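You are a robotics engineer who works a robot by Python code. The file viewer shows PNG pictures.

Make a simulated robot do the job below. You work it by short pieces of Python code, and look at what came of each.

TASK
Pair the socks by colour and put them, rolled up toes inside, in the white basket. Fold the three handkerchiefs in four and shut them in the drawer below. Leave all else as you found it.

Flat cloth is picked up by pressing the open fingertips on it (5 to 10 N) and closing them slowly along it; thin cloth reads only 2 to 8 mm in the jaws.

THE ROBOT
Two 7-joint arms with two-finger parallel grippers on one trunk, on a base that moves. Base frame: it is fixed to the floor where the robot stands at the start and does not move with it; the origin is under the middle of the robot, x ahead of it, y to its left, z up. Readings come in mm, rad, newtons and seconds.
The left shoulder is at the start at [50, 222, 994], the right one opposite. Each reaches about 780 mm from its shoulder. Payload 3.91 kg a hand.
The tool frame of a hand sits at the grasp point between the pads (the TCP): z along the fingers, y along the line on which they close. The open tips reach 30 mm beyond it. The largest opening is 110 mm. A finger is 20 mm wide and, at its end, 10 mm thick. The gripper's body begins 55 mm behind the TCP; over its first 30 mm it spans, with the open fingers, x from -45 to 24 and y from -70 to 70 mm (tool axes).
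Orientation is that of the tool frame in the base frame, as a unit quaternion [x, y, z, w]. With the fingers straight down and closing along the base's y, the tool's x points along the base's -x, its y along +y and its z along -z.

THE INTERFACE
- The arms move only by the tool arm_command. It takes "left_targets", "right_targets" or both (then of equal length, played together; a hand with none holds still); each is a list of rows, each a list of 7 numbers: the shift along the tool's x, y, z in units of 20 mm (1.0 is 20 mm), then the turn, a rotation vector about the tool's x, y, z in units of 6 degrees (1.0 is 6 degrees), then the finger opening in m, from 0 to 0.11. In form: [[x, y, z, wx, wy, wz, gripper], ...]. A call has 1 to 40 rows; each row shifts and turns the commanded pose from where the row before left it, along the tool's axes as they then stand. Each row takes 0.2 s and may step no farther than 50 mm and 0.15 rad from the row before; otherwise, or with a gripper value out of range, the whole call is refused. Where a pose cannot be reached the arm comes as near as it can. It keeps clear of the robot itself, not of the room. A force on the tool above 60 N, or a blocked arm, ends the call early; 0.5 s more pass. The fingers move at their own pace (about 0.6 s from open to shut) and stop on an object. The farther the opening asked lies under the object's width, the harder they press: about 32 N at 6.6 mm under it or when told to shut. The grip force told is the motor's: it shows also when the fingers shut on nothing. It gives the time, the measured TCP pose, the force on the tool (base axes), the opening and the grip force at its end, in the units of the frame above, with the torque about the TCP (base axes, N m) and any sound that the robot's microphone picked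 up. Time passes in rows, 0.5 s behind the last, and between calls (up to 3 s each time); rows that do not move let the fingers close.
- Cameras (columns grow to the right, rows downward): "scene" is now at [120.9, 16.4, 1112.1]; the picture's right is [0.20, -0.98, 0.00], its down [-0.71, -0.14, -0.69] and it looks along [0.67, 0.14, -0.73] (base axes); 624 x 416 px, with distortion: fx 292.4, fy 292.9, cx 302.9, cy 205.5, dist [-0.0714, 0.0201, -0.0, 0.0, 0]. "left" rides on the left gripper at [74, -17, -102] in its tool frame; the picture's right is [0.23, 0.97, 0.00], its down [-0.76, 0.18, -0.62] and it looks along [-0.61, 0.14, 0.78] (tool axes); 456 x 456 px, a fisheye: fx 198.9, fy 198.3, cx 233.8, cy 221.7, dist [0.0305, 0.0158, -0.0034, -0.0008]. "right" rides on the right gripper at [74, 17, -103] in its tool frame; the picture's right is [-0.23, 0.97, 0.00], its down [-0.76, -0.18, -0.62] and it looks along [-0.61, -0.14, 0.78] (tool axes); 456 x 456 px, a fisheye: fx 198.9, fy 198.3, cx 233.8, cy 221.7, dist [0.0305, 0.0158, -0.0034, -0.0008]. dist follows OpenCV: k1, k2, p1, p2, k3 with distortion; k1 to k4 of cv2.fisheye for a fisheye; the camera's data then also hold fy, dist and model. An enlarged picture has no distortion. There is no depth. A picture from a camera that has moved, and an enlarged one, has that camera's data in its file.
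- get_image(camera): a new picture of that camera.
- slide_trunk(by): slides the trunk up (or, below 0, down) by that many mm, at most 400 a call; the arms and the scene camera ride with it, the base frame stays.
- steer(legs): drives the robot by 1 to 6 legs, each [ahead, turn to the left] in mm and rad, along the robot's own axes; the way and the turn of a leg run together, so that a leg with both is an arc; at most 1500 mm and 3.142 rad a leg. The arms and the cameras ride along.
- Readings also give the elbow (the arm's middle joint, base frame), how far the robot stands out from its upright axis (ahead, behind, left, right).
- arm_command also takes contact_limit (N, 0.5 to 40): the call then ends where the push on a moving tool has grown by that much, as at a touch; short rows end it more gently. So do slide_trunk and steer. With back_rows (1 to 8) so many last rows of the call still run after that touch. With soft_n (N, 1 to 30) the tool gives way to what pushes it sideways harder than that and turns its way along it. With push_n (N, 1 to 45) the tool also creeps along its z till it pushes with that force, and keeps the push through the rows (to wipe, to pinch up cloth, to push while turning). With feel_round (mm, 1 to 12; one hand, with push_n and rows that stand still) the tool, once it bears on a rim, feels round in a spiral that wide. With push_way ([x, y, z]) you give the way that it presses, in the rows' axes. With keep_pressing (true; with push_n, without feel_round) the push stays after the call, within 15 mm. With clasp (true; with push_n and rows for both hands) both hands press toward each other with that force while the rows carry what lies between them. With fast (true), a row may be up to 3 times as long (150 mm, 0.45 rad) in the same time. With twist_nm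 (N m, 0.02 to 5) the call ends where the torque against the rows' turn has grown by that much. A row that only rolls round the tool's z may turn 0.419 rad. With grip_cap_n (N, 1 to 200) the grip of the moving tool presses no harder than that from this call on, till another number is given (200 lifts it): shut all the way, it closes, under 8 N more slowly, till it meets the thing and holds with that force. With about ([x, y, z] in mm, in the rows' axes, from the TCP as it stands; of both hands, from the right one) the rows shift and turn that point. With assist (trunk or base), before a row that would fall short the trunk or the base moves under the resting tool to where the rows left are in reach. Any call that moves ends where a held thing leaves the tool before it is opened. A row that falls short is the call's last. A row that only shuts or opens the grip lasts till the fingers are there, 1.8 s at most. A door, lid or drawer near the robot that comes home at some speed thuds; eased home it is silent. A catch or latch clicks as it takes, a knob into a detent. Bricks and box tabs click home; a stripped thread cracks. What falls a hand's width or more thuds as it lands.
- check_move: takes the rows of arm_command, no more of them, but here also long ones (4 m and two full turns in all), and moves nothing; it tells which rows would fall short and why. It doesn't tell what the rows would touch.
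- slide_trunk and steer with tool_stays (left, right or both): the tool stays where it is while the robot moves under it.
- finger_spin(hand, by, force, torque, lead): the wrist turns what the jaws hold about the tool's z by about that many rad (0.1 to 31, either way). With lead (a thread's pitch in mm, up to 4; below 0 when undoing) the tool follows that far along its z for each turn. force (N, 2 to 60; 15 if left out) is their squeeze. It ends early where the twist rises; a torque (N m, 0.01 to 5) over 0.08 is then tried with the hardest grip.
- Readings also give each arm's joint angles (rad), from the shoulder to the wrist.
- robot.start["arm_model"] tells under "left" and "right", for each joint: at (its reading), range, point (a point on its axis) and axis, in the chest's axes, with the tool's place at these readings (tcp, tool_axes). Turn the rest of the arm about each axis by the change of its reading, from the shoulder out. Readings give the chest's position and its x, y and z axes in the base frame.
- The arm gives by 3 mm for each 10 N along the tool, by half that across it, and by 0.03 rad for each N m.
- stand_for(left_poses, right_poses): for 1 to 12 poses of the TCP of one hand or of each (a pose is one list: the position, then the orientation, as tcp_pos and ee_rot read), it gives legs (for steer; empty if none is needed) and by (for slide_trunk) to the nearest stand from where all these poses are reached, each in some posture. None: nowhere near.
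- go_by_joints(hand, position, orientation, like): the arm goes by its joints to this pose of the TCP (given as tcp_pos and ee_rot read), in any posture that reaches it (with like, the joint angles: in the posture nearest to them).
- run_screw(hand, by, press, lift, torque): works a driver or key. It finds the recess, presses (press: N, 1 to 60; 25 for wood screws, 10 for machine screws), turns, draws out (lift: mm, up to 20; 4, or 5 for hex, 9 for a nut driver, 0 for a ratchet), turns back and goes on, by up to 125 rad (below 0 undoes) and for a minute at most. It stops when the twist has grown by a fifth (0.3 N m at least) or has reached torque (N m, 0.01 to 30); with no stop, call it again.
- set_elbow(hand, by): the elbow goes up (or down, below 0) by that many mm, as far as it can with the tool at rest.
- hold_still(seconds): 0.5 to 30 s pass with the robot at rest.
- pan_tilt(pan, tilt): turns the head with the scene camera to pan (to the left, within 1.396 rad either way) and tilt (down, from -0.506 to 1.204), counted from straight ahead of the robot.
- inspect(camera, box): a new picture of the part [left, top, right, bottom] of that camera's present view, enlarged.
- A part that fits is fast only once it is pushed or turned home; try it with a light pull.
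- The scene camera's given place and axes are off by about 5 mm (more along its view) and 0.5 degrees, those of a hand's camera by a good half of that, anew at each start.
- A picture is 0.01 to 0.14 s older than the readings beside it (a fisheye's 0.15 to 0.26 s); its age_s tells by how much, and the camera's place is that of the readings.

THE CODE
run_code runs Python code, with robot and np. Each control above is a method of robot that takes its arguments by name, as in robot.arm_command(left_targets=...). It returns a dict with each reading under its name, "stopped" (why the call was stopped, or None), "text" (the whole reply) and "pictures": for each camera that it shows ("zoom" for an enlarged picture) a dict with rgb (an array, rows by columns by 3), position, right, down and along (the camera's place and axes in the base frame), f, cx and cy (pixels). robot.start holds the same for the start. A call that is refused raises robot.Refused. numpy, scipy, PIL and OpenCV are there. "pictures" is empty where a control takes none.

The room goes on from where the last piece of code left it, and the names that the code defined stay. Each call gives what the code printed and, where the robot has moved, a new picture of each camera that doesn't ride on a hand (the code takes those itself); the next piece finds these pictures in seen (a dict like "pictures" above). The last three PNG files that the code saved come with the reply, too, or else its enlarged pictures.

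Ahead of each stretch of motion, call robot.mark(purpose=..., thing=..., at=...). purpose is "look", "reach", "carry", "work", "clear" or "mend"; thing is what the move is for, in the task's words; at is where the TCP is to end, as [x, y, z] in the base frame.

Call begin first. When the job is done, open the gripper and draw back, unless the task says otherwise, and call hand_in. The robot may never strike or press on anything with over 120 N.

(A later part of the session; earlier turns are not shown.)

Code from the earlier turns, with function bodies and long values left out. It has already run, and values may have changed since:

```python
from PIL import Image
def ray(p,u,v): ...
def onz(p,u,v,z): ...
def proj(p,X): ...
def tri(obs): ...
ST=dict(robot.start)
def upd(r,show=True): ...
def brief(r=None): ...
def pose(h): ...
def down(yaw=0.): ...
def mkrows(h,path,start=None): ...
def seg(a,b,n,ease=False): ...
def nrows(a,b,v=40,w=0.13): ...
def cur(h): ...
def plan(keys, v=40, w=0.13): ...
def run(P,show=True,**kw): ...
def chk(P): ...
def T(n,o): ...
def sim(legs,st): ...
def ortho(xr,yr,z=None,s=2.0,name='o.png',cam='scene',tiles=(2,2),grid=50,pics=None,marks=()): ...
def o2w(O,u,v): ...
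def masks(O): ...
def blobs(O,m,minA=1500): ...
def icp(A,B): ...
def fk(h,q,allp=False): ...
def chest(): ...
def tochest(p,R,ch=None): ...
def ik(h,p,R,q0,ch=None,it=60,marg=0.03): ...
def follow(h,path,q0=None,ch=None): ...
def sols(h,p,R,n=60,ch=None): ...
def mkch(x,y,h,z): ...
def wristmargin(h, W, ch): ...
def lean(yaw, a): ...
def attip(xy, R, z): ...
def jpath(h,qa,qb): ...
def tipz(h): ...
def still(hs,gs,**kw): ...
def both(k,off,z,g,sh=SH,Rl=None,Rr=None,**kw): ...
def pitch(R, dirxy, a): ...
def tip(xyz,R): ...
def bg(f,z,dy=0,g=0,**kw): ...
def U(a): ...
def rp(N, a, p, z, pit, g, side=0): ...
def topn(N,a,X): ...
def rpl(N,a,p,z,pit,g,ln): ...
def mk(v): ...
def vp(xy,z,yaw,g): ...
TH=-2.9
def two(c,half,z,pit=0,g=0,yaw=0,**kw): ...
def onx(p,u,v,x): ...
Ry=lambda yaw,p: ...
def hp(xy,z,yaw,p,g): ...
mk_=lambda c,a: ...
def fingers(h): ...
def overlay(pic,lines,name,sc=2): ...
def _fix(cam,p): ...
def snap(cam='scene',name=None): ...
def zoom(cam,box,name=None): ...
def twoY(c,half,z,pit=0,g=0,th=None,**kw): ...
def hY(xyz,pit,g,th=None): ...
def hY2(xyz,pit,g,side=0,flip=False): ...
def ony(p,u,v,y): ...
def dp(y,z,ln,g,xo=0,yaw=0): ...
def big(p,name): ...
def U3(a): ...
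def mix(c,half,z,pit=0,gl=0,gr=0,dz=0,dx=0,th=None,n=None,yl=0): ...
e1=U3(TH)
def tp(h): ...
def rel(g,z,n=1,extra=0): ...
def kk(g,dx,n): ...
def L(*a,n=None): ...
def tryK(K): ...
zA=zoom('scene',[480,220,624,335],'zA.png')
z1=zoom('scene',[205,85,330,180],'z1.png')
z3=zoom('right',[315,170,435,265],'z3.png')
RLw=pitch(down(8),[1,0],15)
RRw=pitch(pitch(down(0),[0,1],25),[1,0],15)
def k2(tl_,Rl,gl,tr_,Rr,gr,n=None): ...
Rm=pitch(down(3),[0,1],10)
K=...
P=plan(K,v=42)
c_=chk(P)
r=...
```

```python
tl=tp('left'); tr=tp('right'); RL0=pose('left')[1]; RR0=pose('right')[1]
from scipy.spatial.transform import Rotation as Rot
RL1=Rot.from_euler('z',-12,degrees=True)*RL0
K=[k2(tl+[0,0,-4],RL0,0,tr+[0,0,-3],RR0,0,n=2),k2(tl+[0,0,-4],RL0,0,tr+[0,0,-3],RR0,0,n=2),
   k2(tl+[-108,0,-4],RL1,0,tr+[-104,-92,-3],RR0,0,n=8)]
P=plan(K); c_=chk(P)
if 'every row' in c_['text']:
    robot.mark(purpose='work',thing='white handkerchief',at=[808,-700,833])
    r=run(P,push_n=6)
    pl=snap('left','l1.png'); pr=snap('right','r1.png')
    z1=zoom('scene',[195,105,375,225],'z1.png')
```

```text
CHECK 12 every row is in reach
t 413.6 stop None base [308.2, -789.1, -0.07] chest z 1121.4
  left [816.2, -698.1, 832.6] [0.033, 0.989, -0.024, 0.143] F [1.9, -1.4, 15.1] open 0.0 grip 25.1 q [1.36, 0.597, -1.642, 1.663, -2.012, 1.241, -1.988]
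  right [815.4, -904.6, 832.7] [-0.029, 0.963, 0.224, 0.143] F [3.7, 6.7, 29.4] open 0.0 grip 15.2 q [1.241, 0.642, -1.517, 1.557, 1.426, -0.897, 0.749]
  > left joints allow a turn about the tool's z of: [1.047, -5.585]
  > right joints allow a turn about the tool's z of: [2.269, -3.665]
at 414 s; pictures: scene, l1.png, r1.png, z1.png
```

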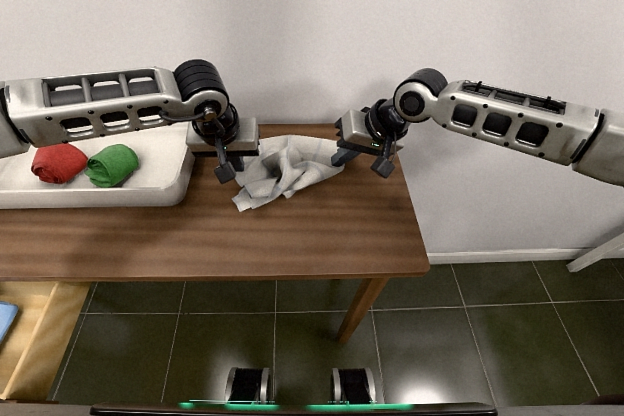

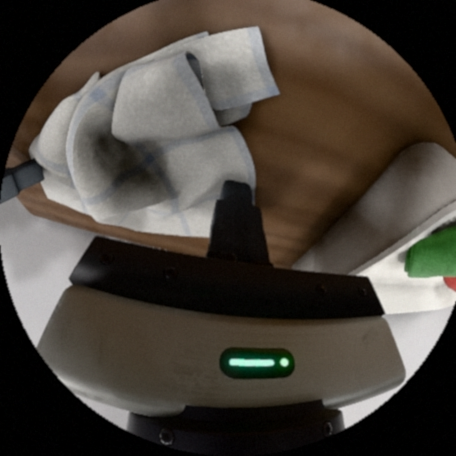

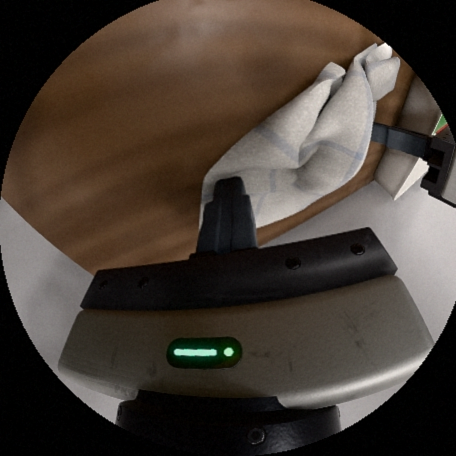

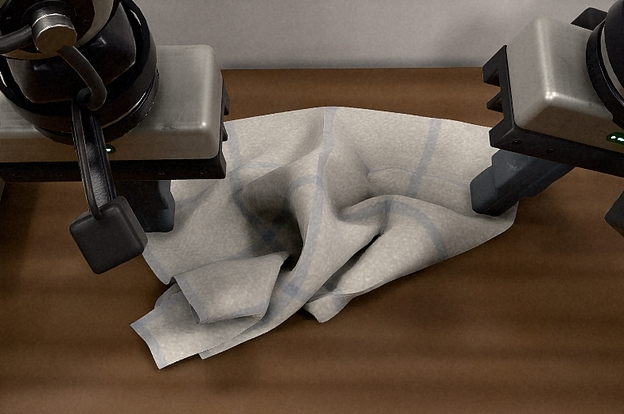

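```python
tl=tp('left'); tr=tp('right'); RL0=pose('left')[1]; RR0=pose('right')[1]
K=[k2(tl+[-3,0,22],RL0,0,tr+[-3,-6,22],RR0,0,n=1),
   dict(left=vp([835,-698],855,82,56),right=vp([828,-925],855,80,56))]
P=plan(K,w=0.148); c_=chk(P)
if 'every row' in c_['text']:
    robot.mark(purpose='reach',thing='white handkerchief',at=[835,-698,885])
    r=run(P)
    pl=snap('left','l1.png'); pr=snap('right','r1.png')
    o=ortho((680,940),(-990,-630),z=802,s=2.6,name='o.png',grid=50)
```

```text
CHECK 12 every row is in reach
t 416.6 stop None base [308.1, -789.2, -0.07] chest z 1121.5
  left [834.0, -697.7, 873.9] [-0.657, 0.753, 0.012, -0.009] F [0.4, -1.2, 0.2] open 56.0 grip 0.0 q [1.372, 0.442, -1.443, 1.316, -1.737, 1.588, -0.775]
  right [825.4, -928.9, 865.9] [-0.642, 0.766, 0.002, -0.021] F [-1.2, 0.8, 0.0] open 55.7 grip 0.0 q [1.485, 0.353, -1.656, 1.222, 1.543, -1.478, -0.59]
  > left joints allow a turn about the tool's z of: [2.094, -3.84]
  > right joints allow a turn about the tool's z of: [3.491, -2.269]
at 417 s; pictures: scene, l1.png, r1.png, o.png
```

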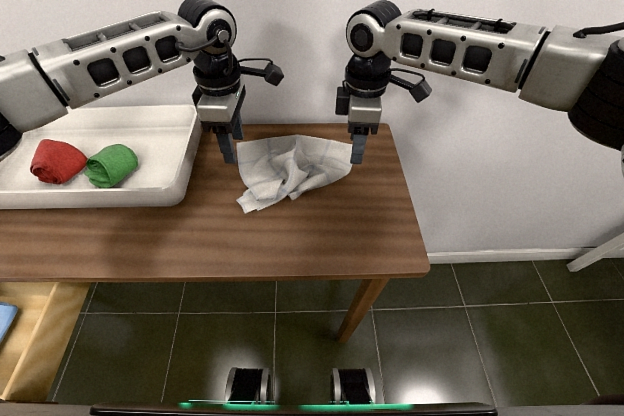

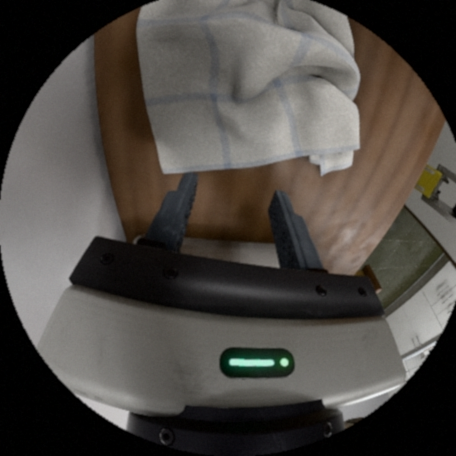

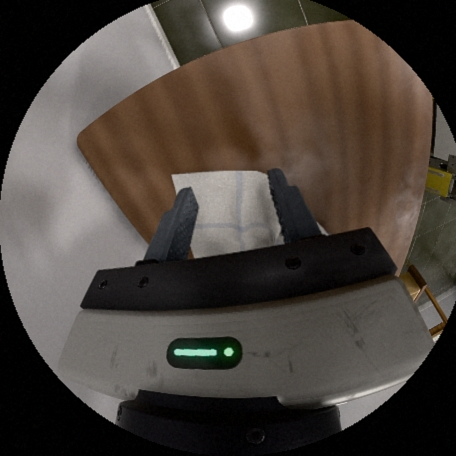

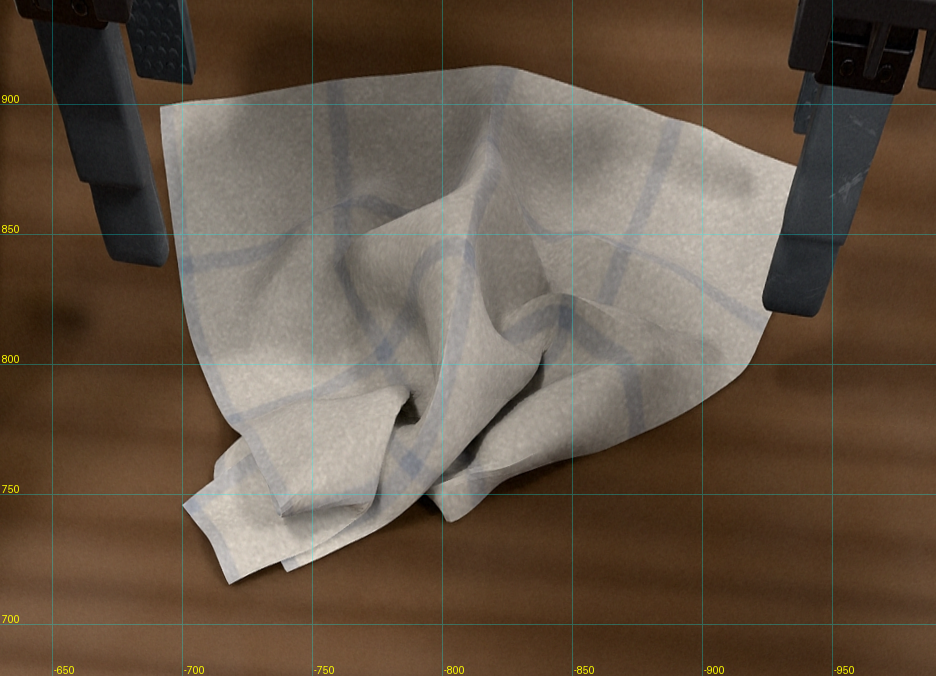

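```python
z2=zoom('left',[140,90,320,200],'z2.png'); z3=zoom('right',[160,150,300,260],'z3.png')
print(onz(pl,163,174,802),onz(pl,227,168,802),onz(pr,172,175,802),onz(pr,240,171,802),onz(pr,268,172,802))
print('finger check',onz(pr,268,170,tp('right')[2]),tp('right'))
```

```text
[ 900.59442548 -688.00184667  802.        ] [ 838.48130306 -697.41134982  802.        ] [ 876.656796   -952.43340688  802.        ] [ 817.78679713 -929.44277502  802.        ] [ 794.35828681 -918.54710363  802.        ]
finger check [ 795.01989952 -935.51573139  835.92671697] [ 824.35713778 -929.61745558  835.92671697]
at 417 s; pictures: z2.png, z3.png
```

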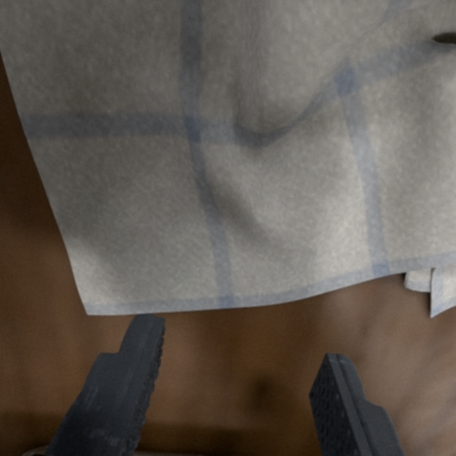

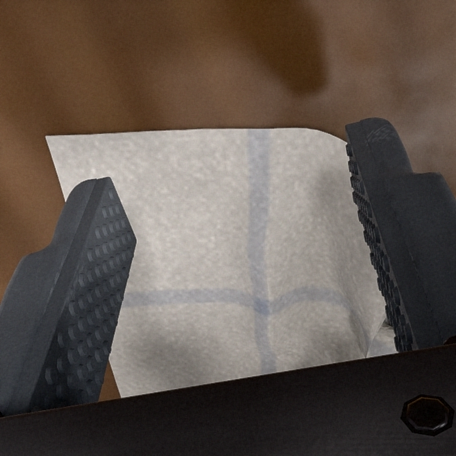

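```python
cL=np.array([861.2,-706.3]); cR=np.array([839.3,-923.4]); yL=97; yR=69
P=plan([dict(left=vp(cL,815,yL,56),right=vp(cR,815,yR,56)),dict(left=vp(cL,802.6,yL,56),right=vp(cR,802.6,yR,56),n=2)])
robot.mark(purpose='reach',thing='white handkerchief',at=[861,-706,832])
r=run(P)
pl=snap('left','l1.png'); pr=snap('right','r1.png')
```

```text
t 417.8 stop None base [308.1, -789.1, -0.07] chest z 1121.6
  left [860.6, -705.6, 832.7] [0.748, -0.664, -0.001, 0.001] F [-1.9, -1.0, -0.9] open 56.0 grip 0.1 q [1.314, 0.349, -1.459, 1.124, -1.796, 1.489, -0.614]
  right [838.5, -922.4, 832.7] [-0.568, 0.823, -0.001, 0.001] F [-1.0, 1.0, 0.2] open 55.7 grip 0.0 q [1.417, 0.314, -1.656, 1.143, 1.491, -1.389, -0.435]
  > left joints allow a turn about the tool's z of: [2.269, -3.665]
  > right joints allow a turn about the tool's z of: [3.491, -2.443]
at 418 s; pictures: scene, l1.png, r1.png
```

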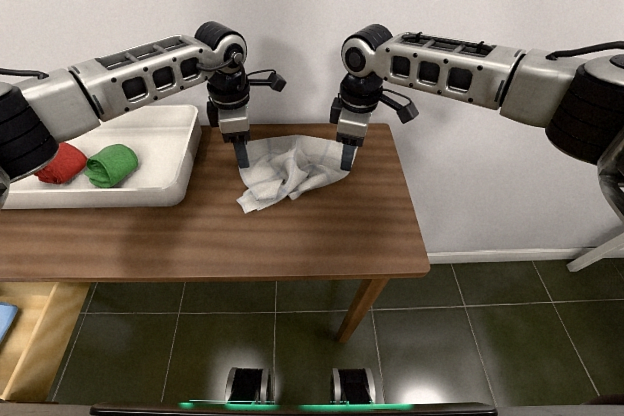

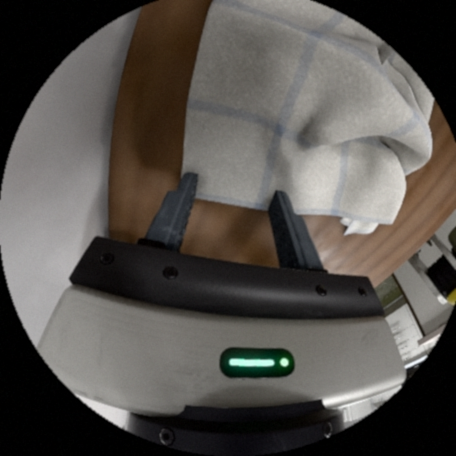

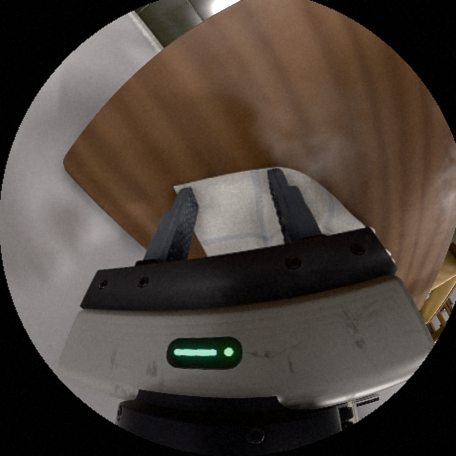

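```python
robot.mark(purpose='work',thing='white handkerchief',at=[861,-706,831])
r=still(['left','right'],[56,56,56,50,44,38,32,26,20,14,8,3,0],push_n=8)
if all(1.2<ST[h+'_opening']<11 for h in('left','right')):
    K=[dict(left=vp([845,-706],840,92,0),right=vp([828,-926],840,78,0)),twoY([760,-818],114,960),twoY([650,-820],115,1055,-5)]
    P=plan(K); c_=chk(P)
    if 'every row' in c_['text']:
        robot.mark(purpose='work',thing='white handkerchief',at=[658,-705,1085])
        r=run(P)
        pl=snap('left','l1.png'); pr=snap('right','r1.png')
        z1=zoom('scene',[180,80,450,270],'z1.png')
```

```text
t 425.7 stop None base [308.1, -789.1, -0.07] chest z 1121.6
  left [860.2, -706.9, 831.2] [0.747, -0.665, 0.0, -0.001] F [-3.0, -0.9, 7.8] open 2.5 grip 10.6 q [1.312, 0.344, -1.463, 1.119, -1.799, 1.484, -0.614]
  right [838.9, -922.2, 831.0] [-0.566, 0.824, 0.0, 0.0] F [-0.3, -0.7, 7.9] open 2.1 grip 32.0 q [1.41, 0.307, -1.649, 1.127, 1.487, -1.391, -0.44]
  > left joints allow a turn about the tool's z of: [2.269, -3.665]
  > right joints allow a turn about the tool's z of: [3.491, -2.443]
tipz [np.float64(801.2), np.float64(801.0)]
CHECK 10 every row is in reach
t 428.4 stop None base [308.2, -789.1, -0.07] chest z 1121.2
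  left [657.4, -704.9, 1079.6] [-0.69, 0.723, 0.029, -0.029] F [-0.6, -3.7, -0.6] open 2.4 grip 10.3 q [1.901, 0.625, -1.435, 1.953, -1.11, 1.778, -0.148]
  right [646.5, -935.0, 1080.0] [-0.69, 0.723, 0.03, -0.03] F [0.8, 4.1, 0.9] open 2.1 grip 31.7 q [1.906, 0.67, -1.447, 1.953, 2.028, -1.796, -0.237]
  > left joints allow a turn about the tool's z of: [2.967, -3.84]
  > right joints allow a turn about the tool's z of: [3.84, -2.793]
at 429 s; pictures: scene, l1.png, r1.png, z1.png
```

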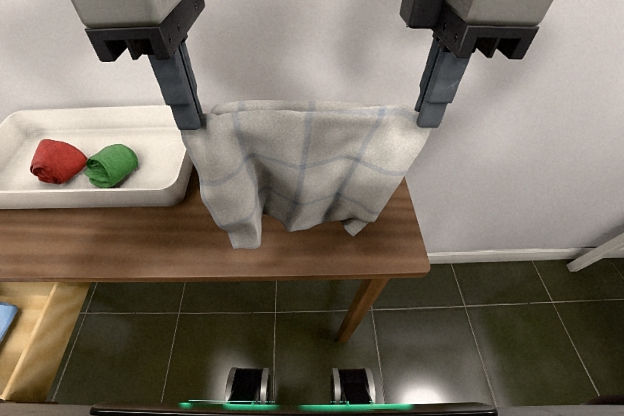

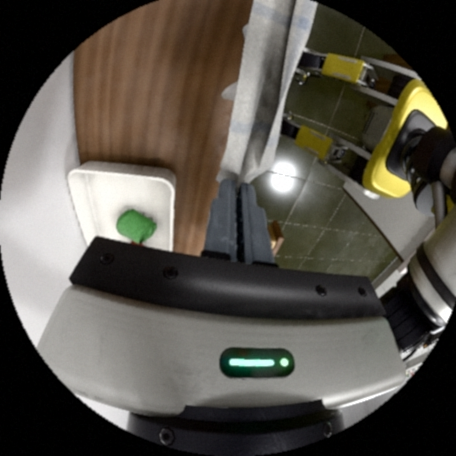

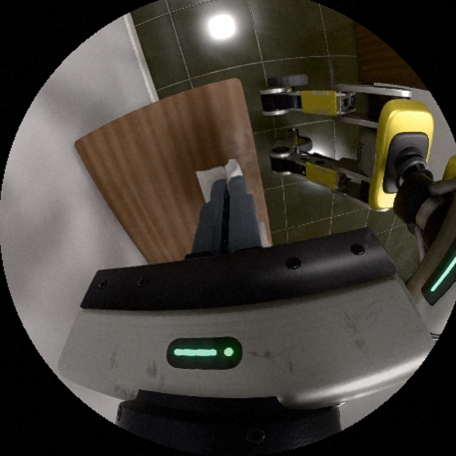

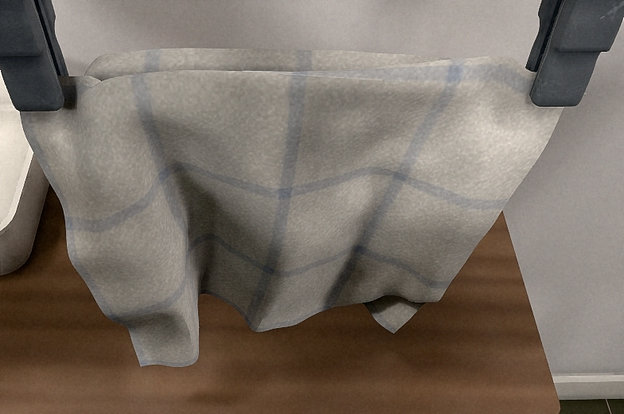

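```python
z3=zoom('right',[185,140,265,220],'z3.png'); z2=zoom('left',[190,20,340,200],'z2.png')
T('W3',[(z1,392,333),(pr,196,171)]); T('bend',[(z1,440,300),(pr,234,160)])
print([np.round(onx(z1,*uv,640)) for uv in [(141,365),(195,362),(255,330),(440,300)]])
```

```text
W3 [ 692. -889.  805.] [array([-20.9, -32.6]), array([  9.8, -12.2])]
bend [ 634. -909.  900.] [array([-7.3, -7.1]), array([ 2.2, -3.7])]
[array([ 640., -709.,  816.]), array([ 640., -748.,  816.]), array([ 640., -794.,  857.]), array([ 640., -919.,  882.])]
at 430 s; pictures: z3.png, z2.png
```

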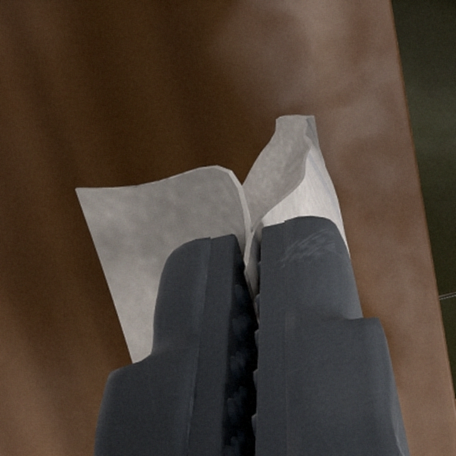

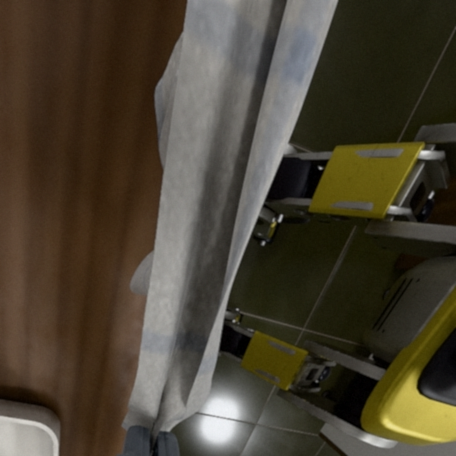

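```python
H=113.5
K=[twoY([585,-818],H,1015,-13),twoY([560,-818],H,955,-18),twoY([566,-818],H,897,-15),twoY([620,-820],H,862,-5),twoY([720,-824],H,848,0),twoY([802,-828],H,842,0),twoY([806,-828],H,820,0,n=1),twoY([807,-828],H,803,0,n=2)]
P=plan(K,v=36); c_=chk(P)
if 'every row' in c_['text']:
    robot.mark(purpose='work',thing='white handkerchief',at=[813,-715,833])
    r=run(P)
    pl=snap('left','l1.png'); pr=snap('right','r1.png')
    o=ortho((570,900),(-1000,-640),z=802,s=2.4,name='o.png',grid=50)
```

```text
CHECK 17 every row is in reach
t 434.1 stop None base [308.1, -789.1, -0.07] chest z 1122.3
  left [812.7, -714.4, 832.4] [-0.688, 0.725, 0.003, -0.001] F [-0.8, -0.9, 0.1] open 2.4 grip 10.9 q [1.459, 0.429, -1.735, 1.391, -1.634, 1.353, -0.578]
  right [800.6, -941.0, 831.7] [-0.689, 0.725, 0.003, -0.002] F [0.2, 0.6, 2.3] open 2.1 grip 31.6 q [1.456, 0.454, -1.731, 1.384, 1.513, -1.347, -0.644]
  > left joints allow a turn about the tool's z of: [2.269, -3.491]
  > right joints allow a turn about the tool's z of: [3.665, -2.269]
at 434 s; pictures: scene, l1.png, r1.png, o.png
```

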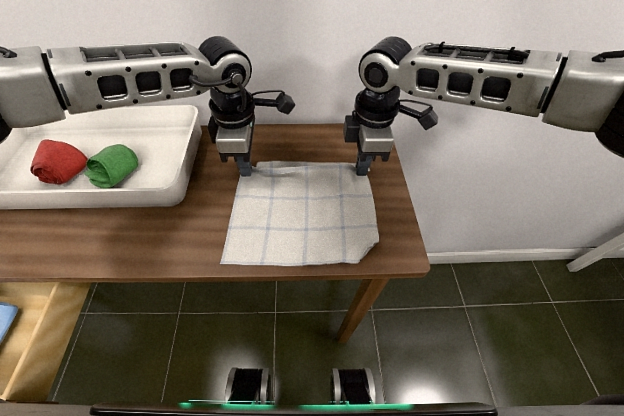

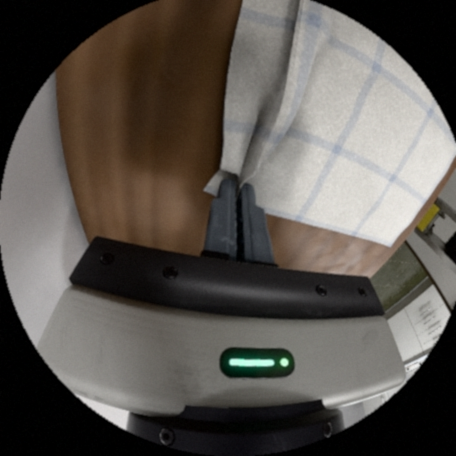

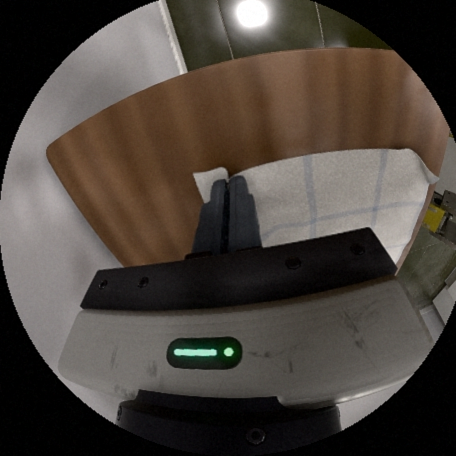

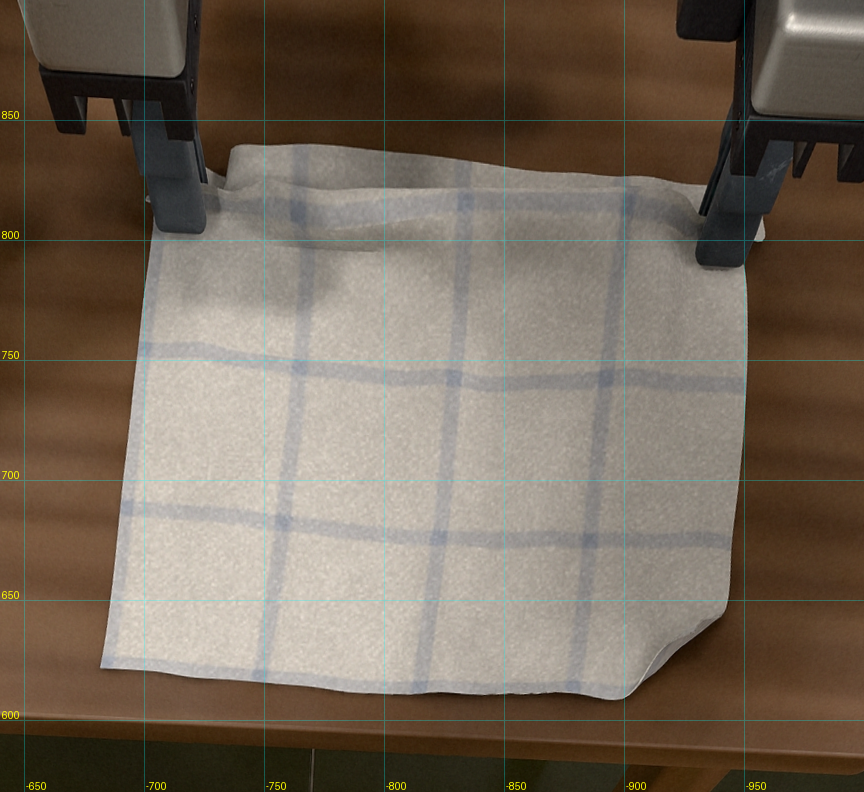

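```python
tl=tp('left'); tr=tp('right'); Y=TH+90
def rel(g,n=1):
    a=tl+e1*(g-2)/2; b=tr+e1*(g-2)/2
    return dict(left=vp(a[:2],801.5,Y,g if g>3 else 0),right=vp(b[:2],801.5,Y,g if g>3 else 0),n=n)
P=plan([rel(2,2),rel(14,1),rel(56,5)])
robot.mark(purpose='work',thing='white handkerchief',at=[840,-716,831])
r=run(P,push_n=4)
pl=snap('left','l1.png')
o=ortho((570,900),(-1000,-640),z=802,s=2.4,name='o.png',grid=50)
z1=zoom('scene',[325,215,405,280],'z1.png')
```

```text
t 436.2 stop None base [308.1, -789.1, -0.07] chest z 1122.3
  left [839.1, -715.1, 831.2] [-0.689, 0.725, 0.0, 0.001] F [-1.4, -0.1, 4.4] open 56.0 grip 0.0 q [1.449, 0.375, -1.721, 1.241, -1.618, 1.351, -0.672]
  right [827.3, -942.8, 831.1] [-0.689, 0.725, -0.001, -0.001] F [-2.2, 0.8, 3.0] open 56.0 grip 0.1 q [1.445, 0.389, -1.714, 1.229, 1.524, -1.354, -0.737]
  > left joints allow a turn about the tool's z of: [2.269, -3.665]
  > right joints allow a turn about the tool's z of: [3.665, -2.269]
at 436 s; pictures: scene, l1.png, o.png, z1.png
```

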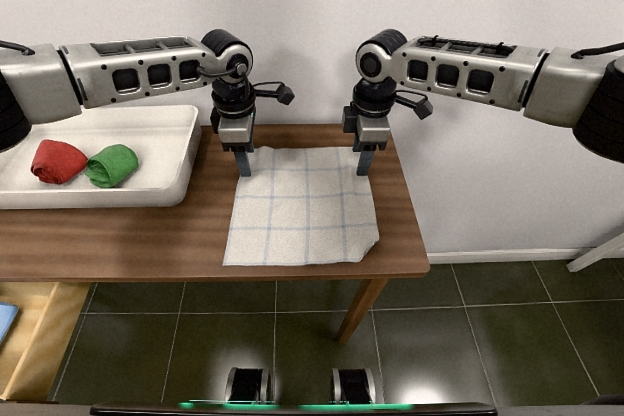

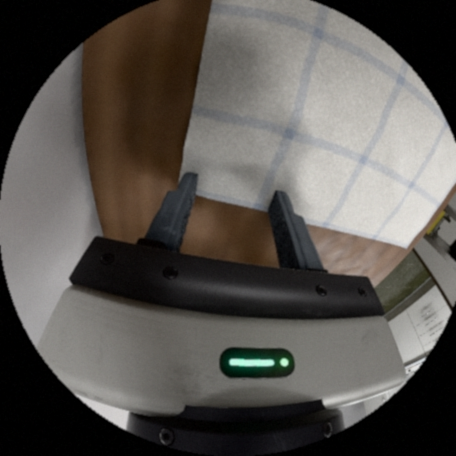

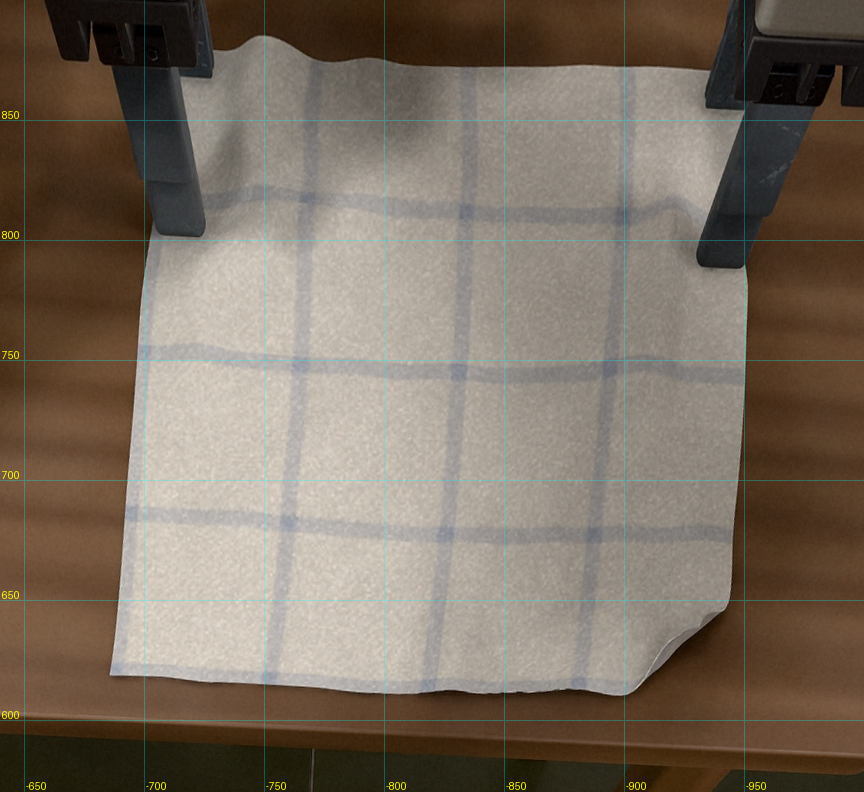

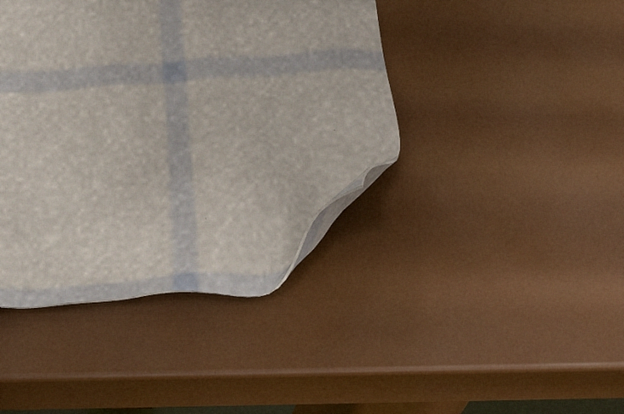

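```python
pr=snap('right','r1.png'); z3=zoom('right',[380,110,456,215],'z3.png')
oL=ortho((600,890),(-790,-660),z=801.5,s=3,name='oL.png',pics=[pl],grid=20)
oR=ortho((600,890),(-990,-860),z=801.5,s=3,name='oR.png',pics=[pr],grid=20)
a=Image.open('oL.png');b=Image.open('oR.png'); im=Image.new('RGB',(a.width+b.width,a.height)); im.paste(a,(0,0)); im.paste(b,(a.width,0)); im.save('o.png')
z3=zoom('right',[380,110,456,215],'z3.png')
```

```text
at 436 s; pictures: oR.png, o.png, z3.png
```

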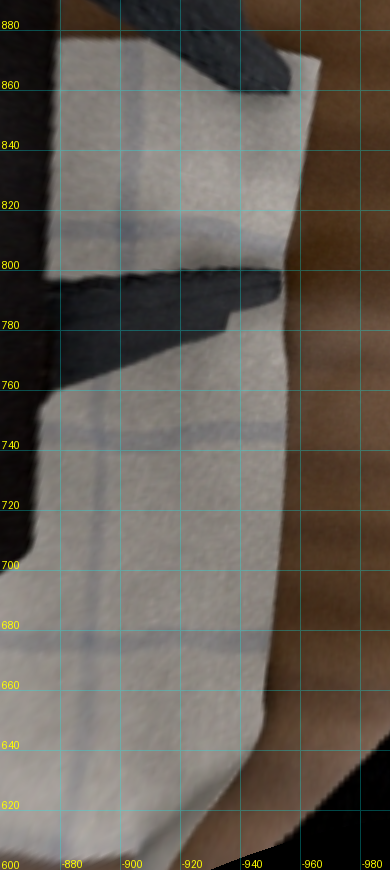

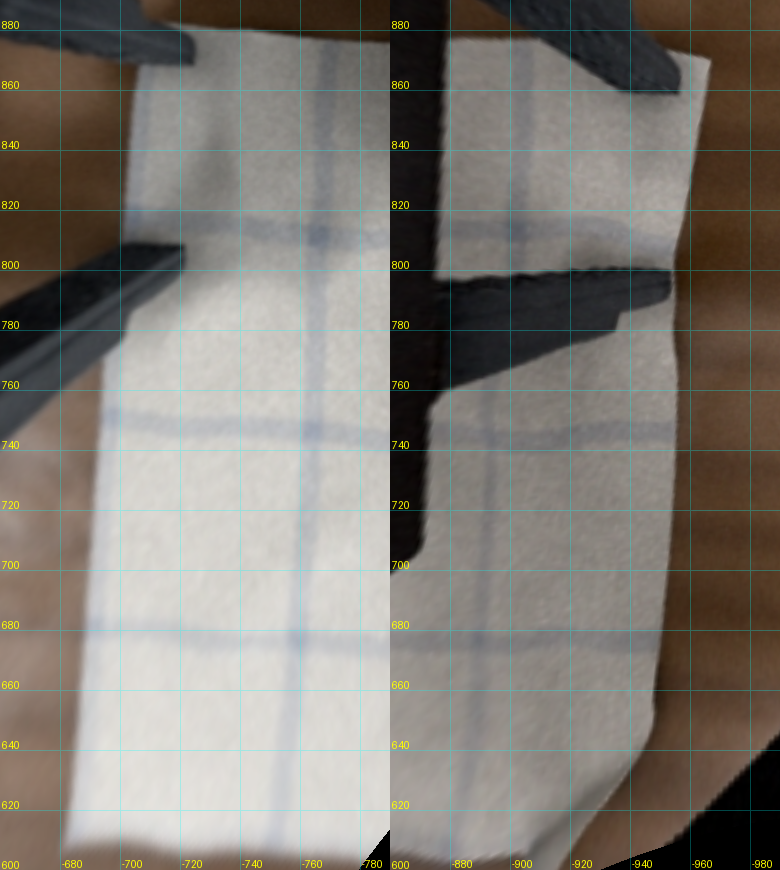

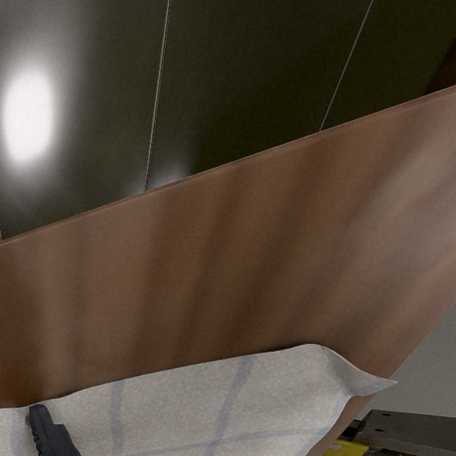

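```python
for uv in [(318,215),(335,203),(352,190)]: T('tip',[(z1,*uv),(z3,398,382)])
tl=tp('left'); tr=tp('right')
def nf(xy,z,g=56): return vp(np.array(xy)+e1[:2]*(g/2+5),z,Y,g)   # near finger centre at xy
K=[dict(right=vp(tr[:2]+[-4,2],816,Y,56),n=1),dict(right=nf([670,-885],822)),dict(right=nf([650,-899],806),n=1),dict(right=nf([626,-921],804),n=2),dict(right=nf([624,-923],799.5),n=2)]
P=plan(K); c_=chk(P)
```

```text
tip [ 620. -918.  821.] [array([23.5,  8. ]), array([-15.3,  11.1])]
tip [ 622. -921.  823.] [array([17.5,  5.9]), array([-11.8,   8.4])]
tip [ 625. -924.  825.] [array([11.8,  3.9]), array([-8.1,  5.8])]
CHECK 10 every row is in reach
at 436 s; pictures: scene
```

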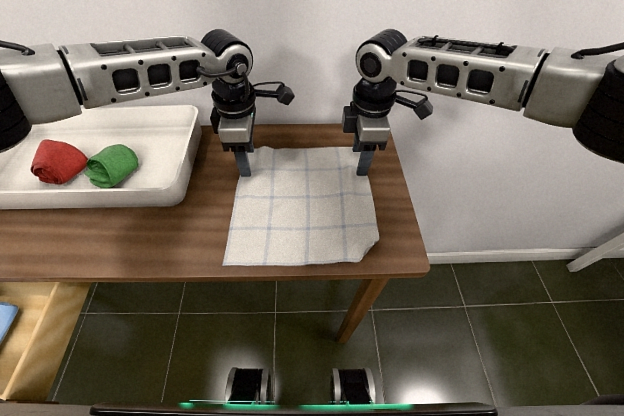

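```python
K=[dict(right=vp(tr[:2]+[-4,2],816,Y,56),n=1),dict(right=nf([672,-888],820)),dict(right=nf([652,-903],805),n=1),dict(right=nf([626,-926],803.5),n=3),dict(right=nf([626,-926],799.3),n=2)]
P=plan(K)
robot.mark(purpose='work',thing='white handkerchief',at=[659,-928,830])
r=run(P)
z3=zoom('right',[170,110,350,260],'z3.png')
```

```text
t 438.5 stop None base [308.1, -789.1, -0.07] chest z 1122.5
  left [839.3, -715.1, 831.2] [-0.689, 0.725, 0.0, 0.001] F [-0.6, -0.5, 3.5] open 56.0 grip 0.1 q [1.449, 0.374, -1.721, 1.241, -1.618, 1.349, -0.672]
  right [659.7, -926.9, 831.1] [-0.688, 0.725, -0.001, 0.002] F [0.8, 0.1, 9.9] open 56.1 grip 0.1 q [1.45, 0.654, -1.794, 2.025, 1.347, -1.347, -0.182]
  > right joints allow a turn about the tool's z of: [3.316, -2.793]
at 439 s; pictures: scene, z3.png
```

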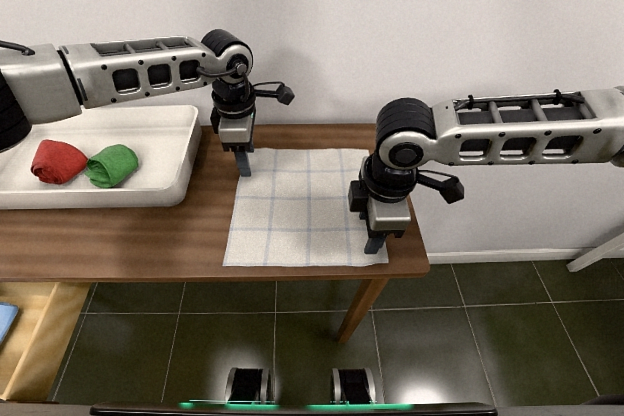

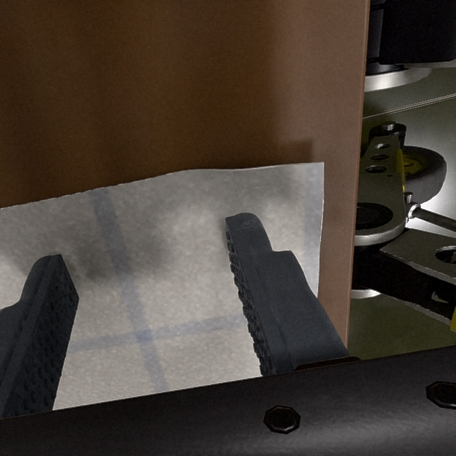

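```python
pr=snap('right','r1.png'); pl=snap('left','l1.png')
oL=ortho((590,890),(-790,-660),z=801.5,s=3,name='oL.png',pics=[pl],grid=20)
oR=ortho((590,890),(-990,-860),z=801.5,s=3,name='oR.png',pics=[pr],grid=20)
a=Image.open('oL.png');b=Image.open('oR.png'); im=Image.new('RGB',(a.width+b.width,a.height)); im.paste(a,(0,0)); im.paste(b,(a.width,0)); im.save('oH.png')
o=ortho((570,900),(-1000,-640),z=802,s=2.4,name='o.png',grid=50)
```

```text
at 439 s; pictures: oR.png, oH.png, o.png
```

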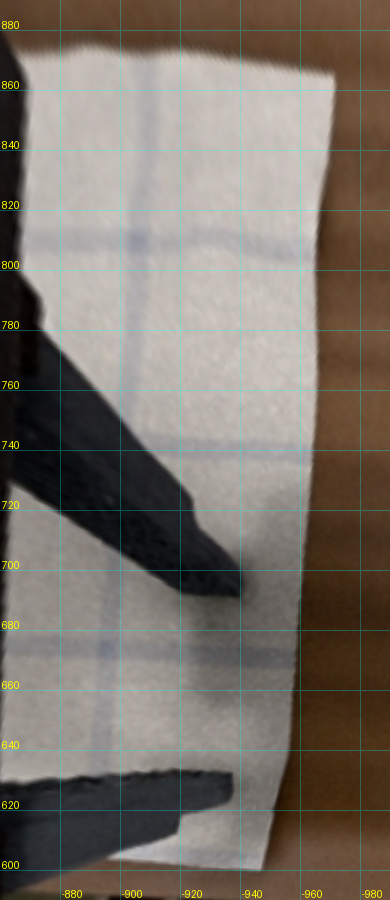

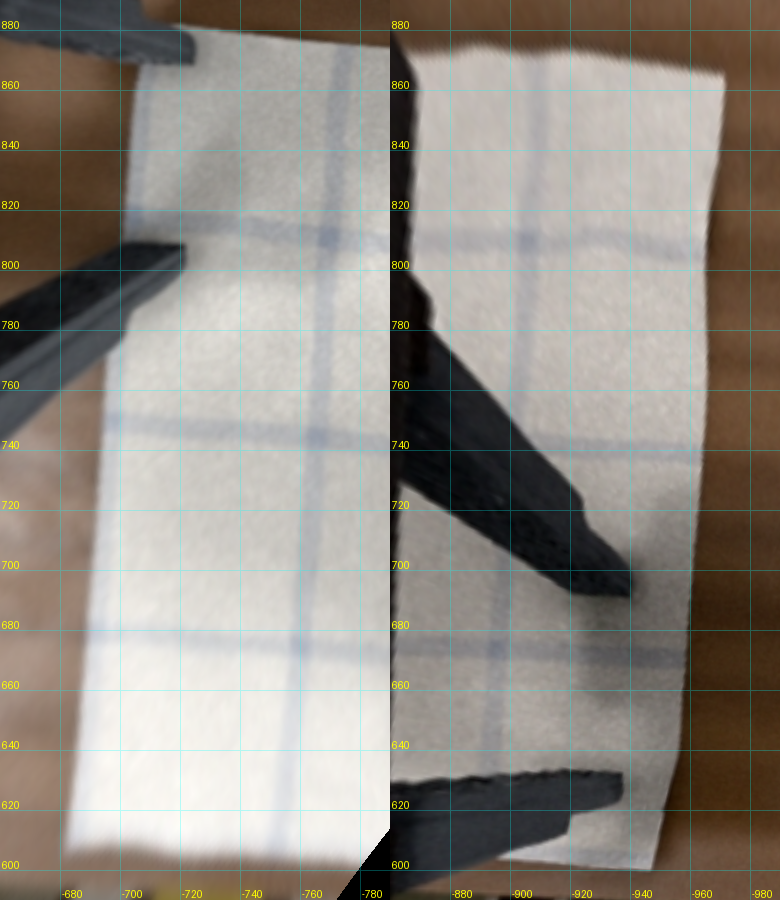

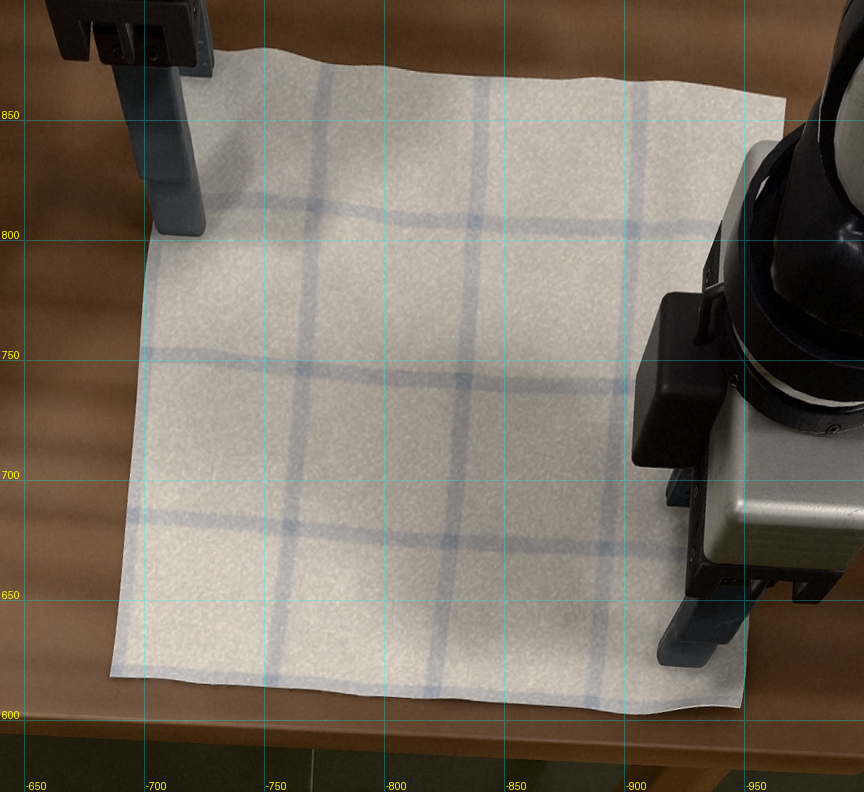

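```python
tl=tp('left'); tr=tp('right'); Y2=86
cL=np.array([748.5,-707.8]); cR=np.array([732.,-947.])
K=[dict(left=vp(tl[:2]+[-3,0],815,Y,56),right=vp(tr[:2]+[3,0],815,Y,56),n=1),
   dict(left=vp(cL+[4,0],815,Y2,58),right=vp(cR-[4,0],815,Y2,58)),
   dict(left=vp(cL,802.6,Y2,58),right=vp(cR,802.6,Y2,58),n=2)]
P=plan(K)
robot.mark(purpose='reach',thing='white handkerchief',at=[748,-708,832])
r=run(P)
pl=snap('left','l1.png'); pr=snap('right','r1.png')
```

```text
t 440.2 stop None base [308.1, -789.1, -0.07] chest z 1121.4
  left [748.7, -707.8, 831.3] [-0.682, 0.731, 0.001, 0.001] F [-1.7, -0.3, 1.8] open 56.1 grip 0.0 q [1.457, 0.553, -1.754, 1.714, -1.703, 1.347, -0.387]
  right [731.6, -947.1, 831.1] [-0.683, 0.731, 0.0, 0.0] F [-0.8, 0.1, 5.9] open 56.3 grip 0.3 q [1.468, 0.611, -1.77, 1.74, 1.442, -1.332, -0.419]
  > left joints allow a turn about the tool's z of: [2.618, -3.316]
  > right joints allow a turn about the tool's z of: [3.491, -2.443]
at 440 s; pictures: scene, l1.png, r1.png
```

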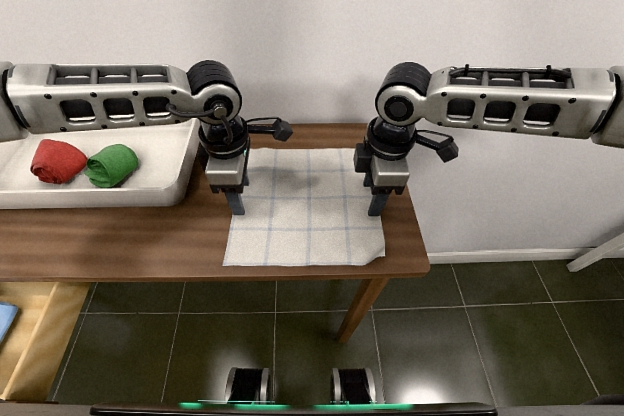

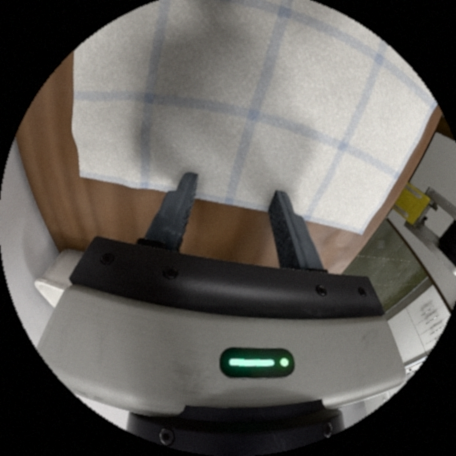

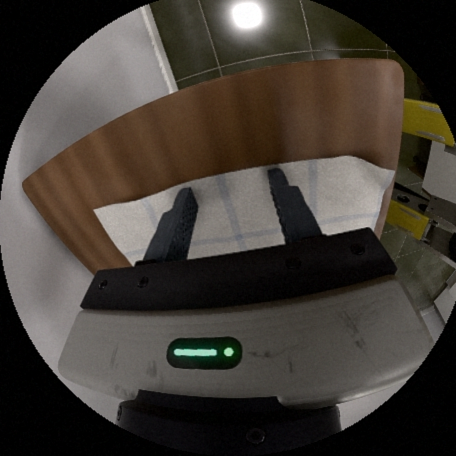

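```python
robot.mark(purpose='work',thing='white handkerchief',at=[748,-708,831])
r=still(['left','right'],[56,56,50,44,38,32,26,20,14,8,3,0],push_n=8)
if all(1.2<ST[h+'_opening']<11 for h in('left','right')):
    K=[twoY([735,-827],117,830,th=-4),twoY([692,-823],116,900),twoY([630,-818],117.5,942)]
    P=plan(K); c_=chk(P)
    if 'every row' in c_['text']:
        robot.mark(purpose='work',thing='white handkerchief',at=[636,-701,972])
        r=run(P)
        z2=zoom('left',[185,100,285,200],'z2.png'); z3=zoom('right',[185,115,275,205],'z3.png')
        z1=zoom('scene',[190,130,430,300],'z1.png')
```

```text
t 452.7 stop None base [308.1, -789.1, -0.07] chest z 1121.4
  left [748.6, -708.6, 831.2] [-0.682, 0.731, -0.002, 0.003] F [-1.7, 0.2, 9.0] open 2.8 grip 13.2 q [1.454, 0.552, -1.752, 1.714, -1.712, 1.347, -0.382]
  right [731.8, -947.0, 831.1] [-0.683, 0.731, 0.0, 0.003] F [-2.3, 0.6, 7.7] open 2.2 grip 31.9 q [1.461, 0.614, -1.763, 1.74, 1.436, -1.33, -0.422]
  > left joints allow a turn about the tool's z of: [2.618, -3.491]
  > right joints allow a turn about the tool's z of: [3.491, -2.443]
tipz [np.float64(801.2), np.float64(801.1)]
CHECK 6 every row is in reach
t 454.4 stop None base [308.1, -789.1, -0.07] chest z 1121.1
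  left [637.6, -699.1, 968.2] [-0.69, 0.724, 0.001, -0.001] F [-1.0, -1.2, -0.2] open 2.8 grip 13.2 q [1.705, 0.696, -1.571, 2.215, -1.435, 1.578, -0.033]
  right [624.1, -935.0, 967.9] [-0.689, 0.725, 0.001, -0.004] F [0.8, 0.2, 0.5] open 2.2 grip 32.0 q [1.724, 0.745, -1.593, 2.22, 1.716, -1.571, -0.115]
  > left joints allow a turn about the tool's z of: [2.967, -2.967]
  > right joints allow a turn about the tool's z of: [3.142, -2.793]
at 455 s; pictures: scene, z2.png, z3.png, z1.png
```

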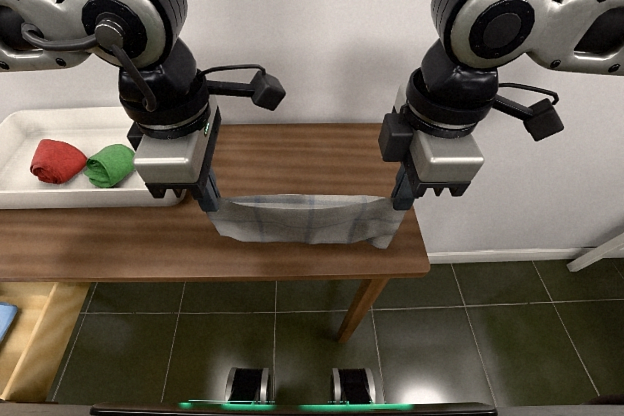

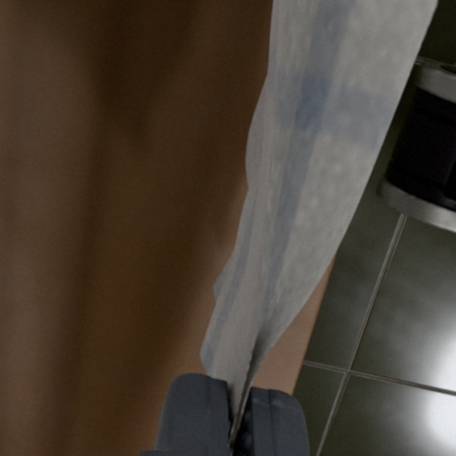

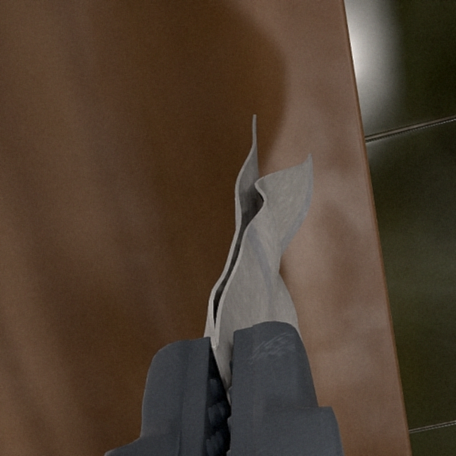

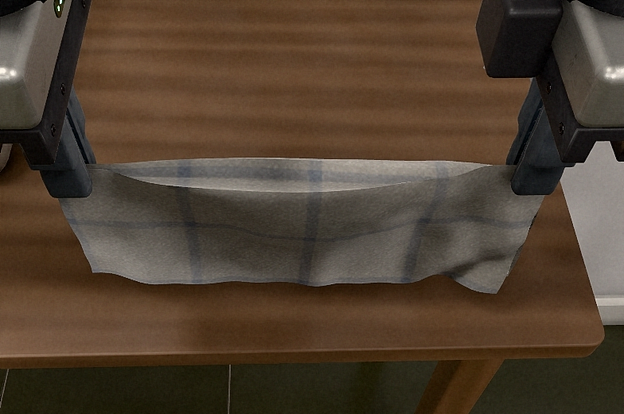

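```python
H=118.5
K=[twoY([585,-815],H,925,-8),twoY([576,-815],H,888,-12),twoY([625,-817],H,872,-18),twoY([690,-820],H,842,-28),twoY([730,-822],H,818,-35),
   twoY([734,-822],H,813,-35,0,n=1),twoY([734,-822],H,813,-35,8,n=1),twoY([738,-822],H,815,-35,22,n=2),twoY([756,-823],H,842,-30,26)]
P=plan(K); c_=chk(P)
if 'every row' in c_['text']:
    robot.mark(purpose='work',thing='white handkerchief',at=[775,-706,868])
    r=run(P)
    o=ortho((560,880),(-1010,-630),z=803,s=2.4,name='o.png',grid=50)
    pl=snap('left','l1.png'); pr=snap('right','r1.png')
```

```text
CHECK 14 every row is in reach
t 465.0 stop None base [308.1, -789.2, -0.07] chest z 1121.3
  left [776.4, -706.5, 867.3] [-0.664, 0.7, 0.189, -0.181] F [1.1, -1.4, 0.8] open 26.5 grip 0.2 q [1.445, 0.309, -1.669, 1.051, -1.243, 1.777, -0.799]
  right [765.9, -943.2, 868.3] [-0.664, 0.702, 0.187, -0.178] F [-0.5, 0.1, -0.7] open 25.5 grip 0.1 q [1.454, 0.311, -1.677, 1.025, 1.887, -1.791, -0.853]
  > left joints allow a turn about the tool's z of: [2.094, -4.014]
  > right joints allow a turn about the tool's z of: [4.014, -2.094]
at 465 s; pictures: scene, o.png, l1.png, r1.png
```

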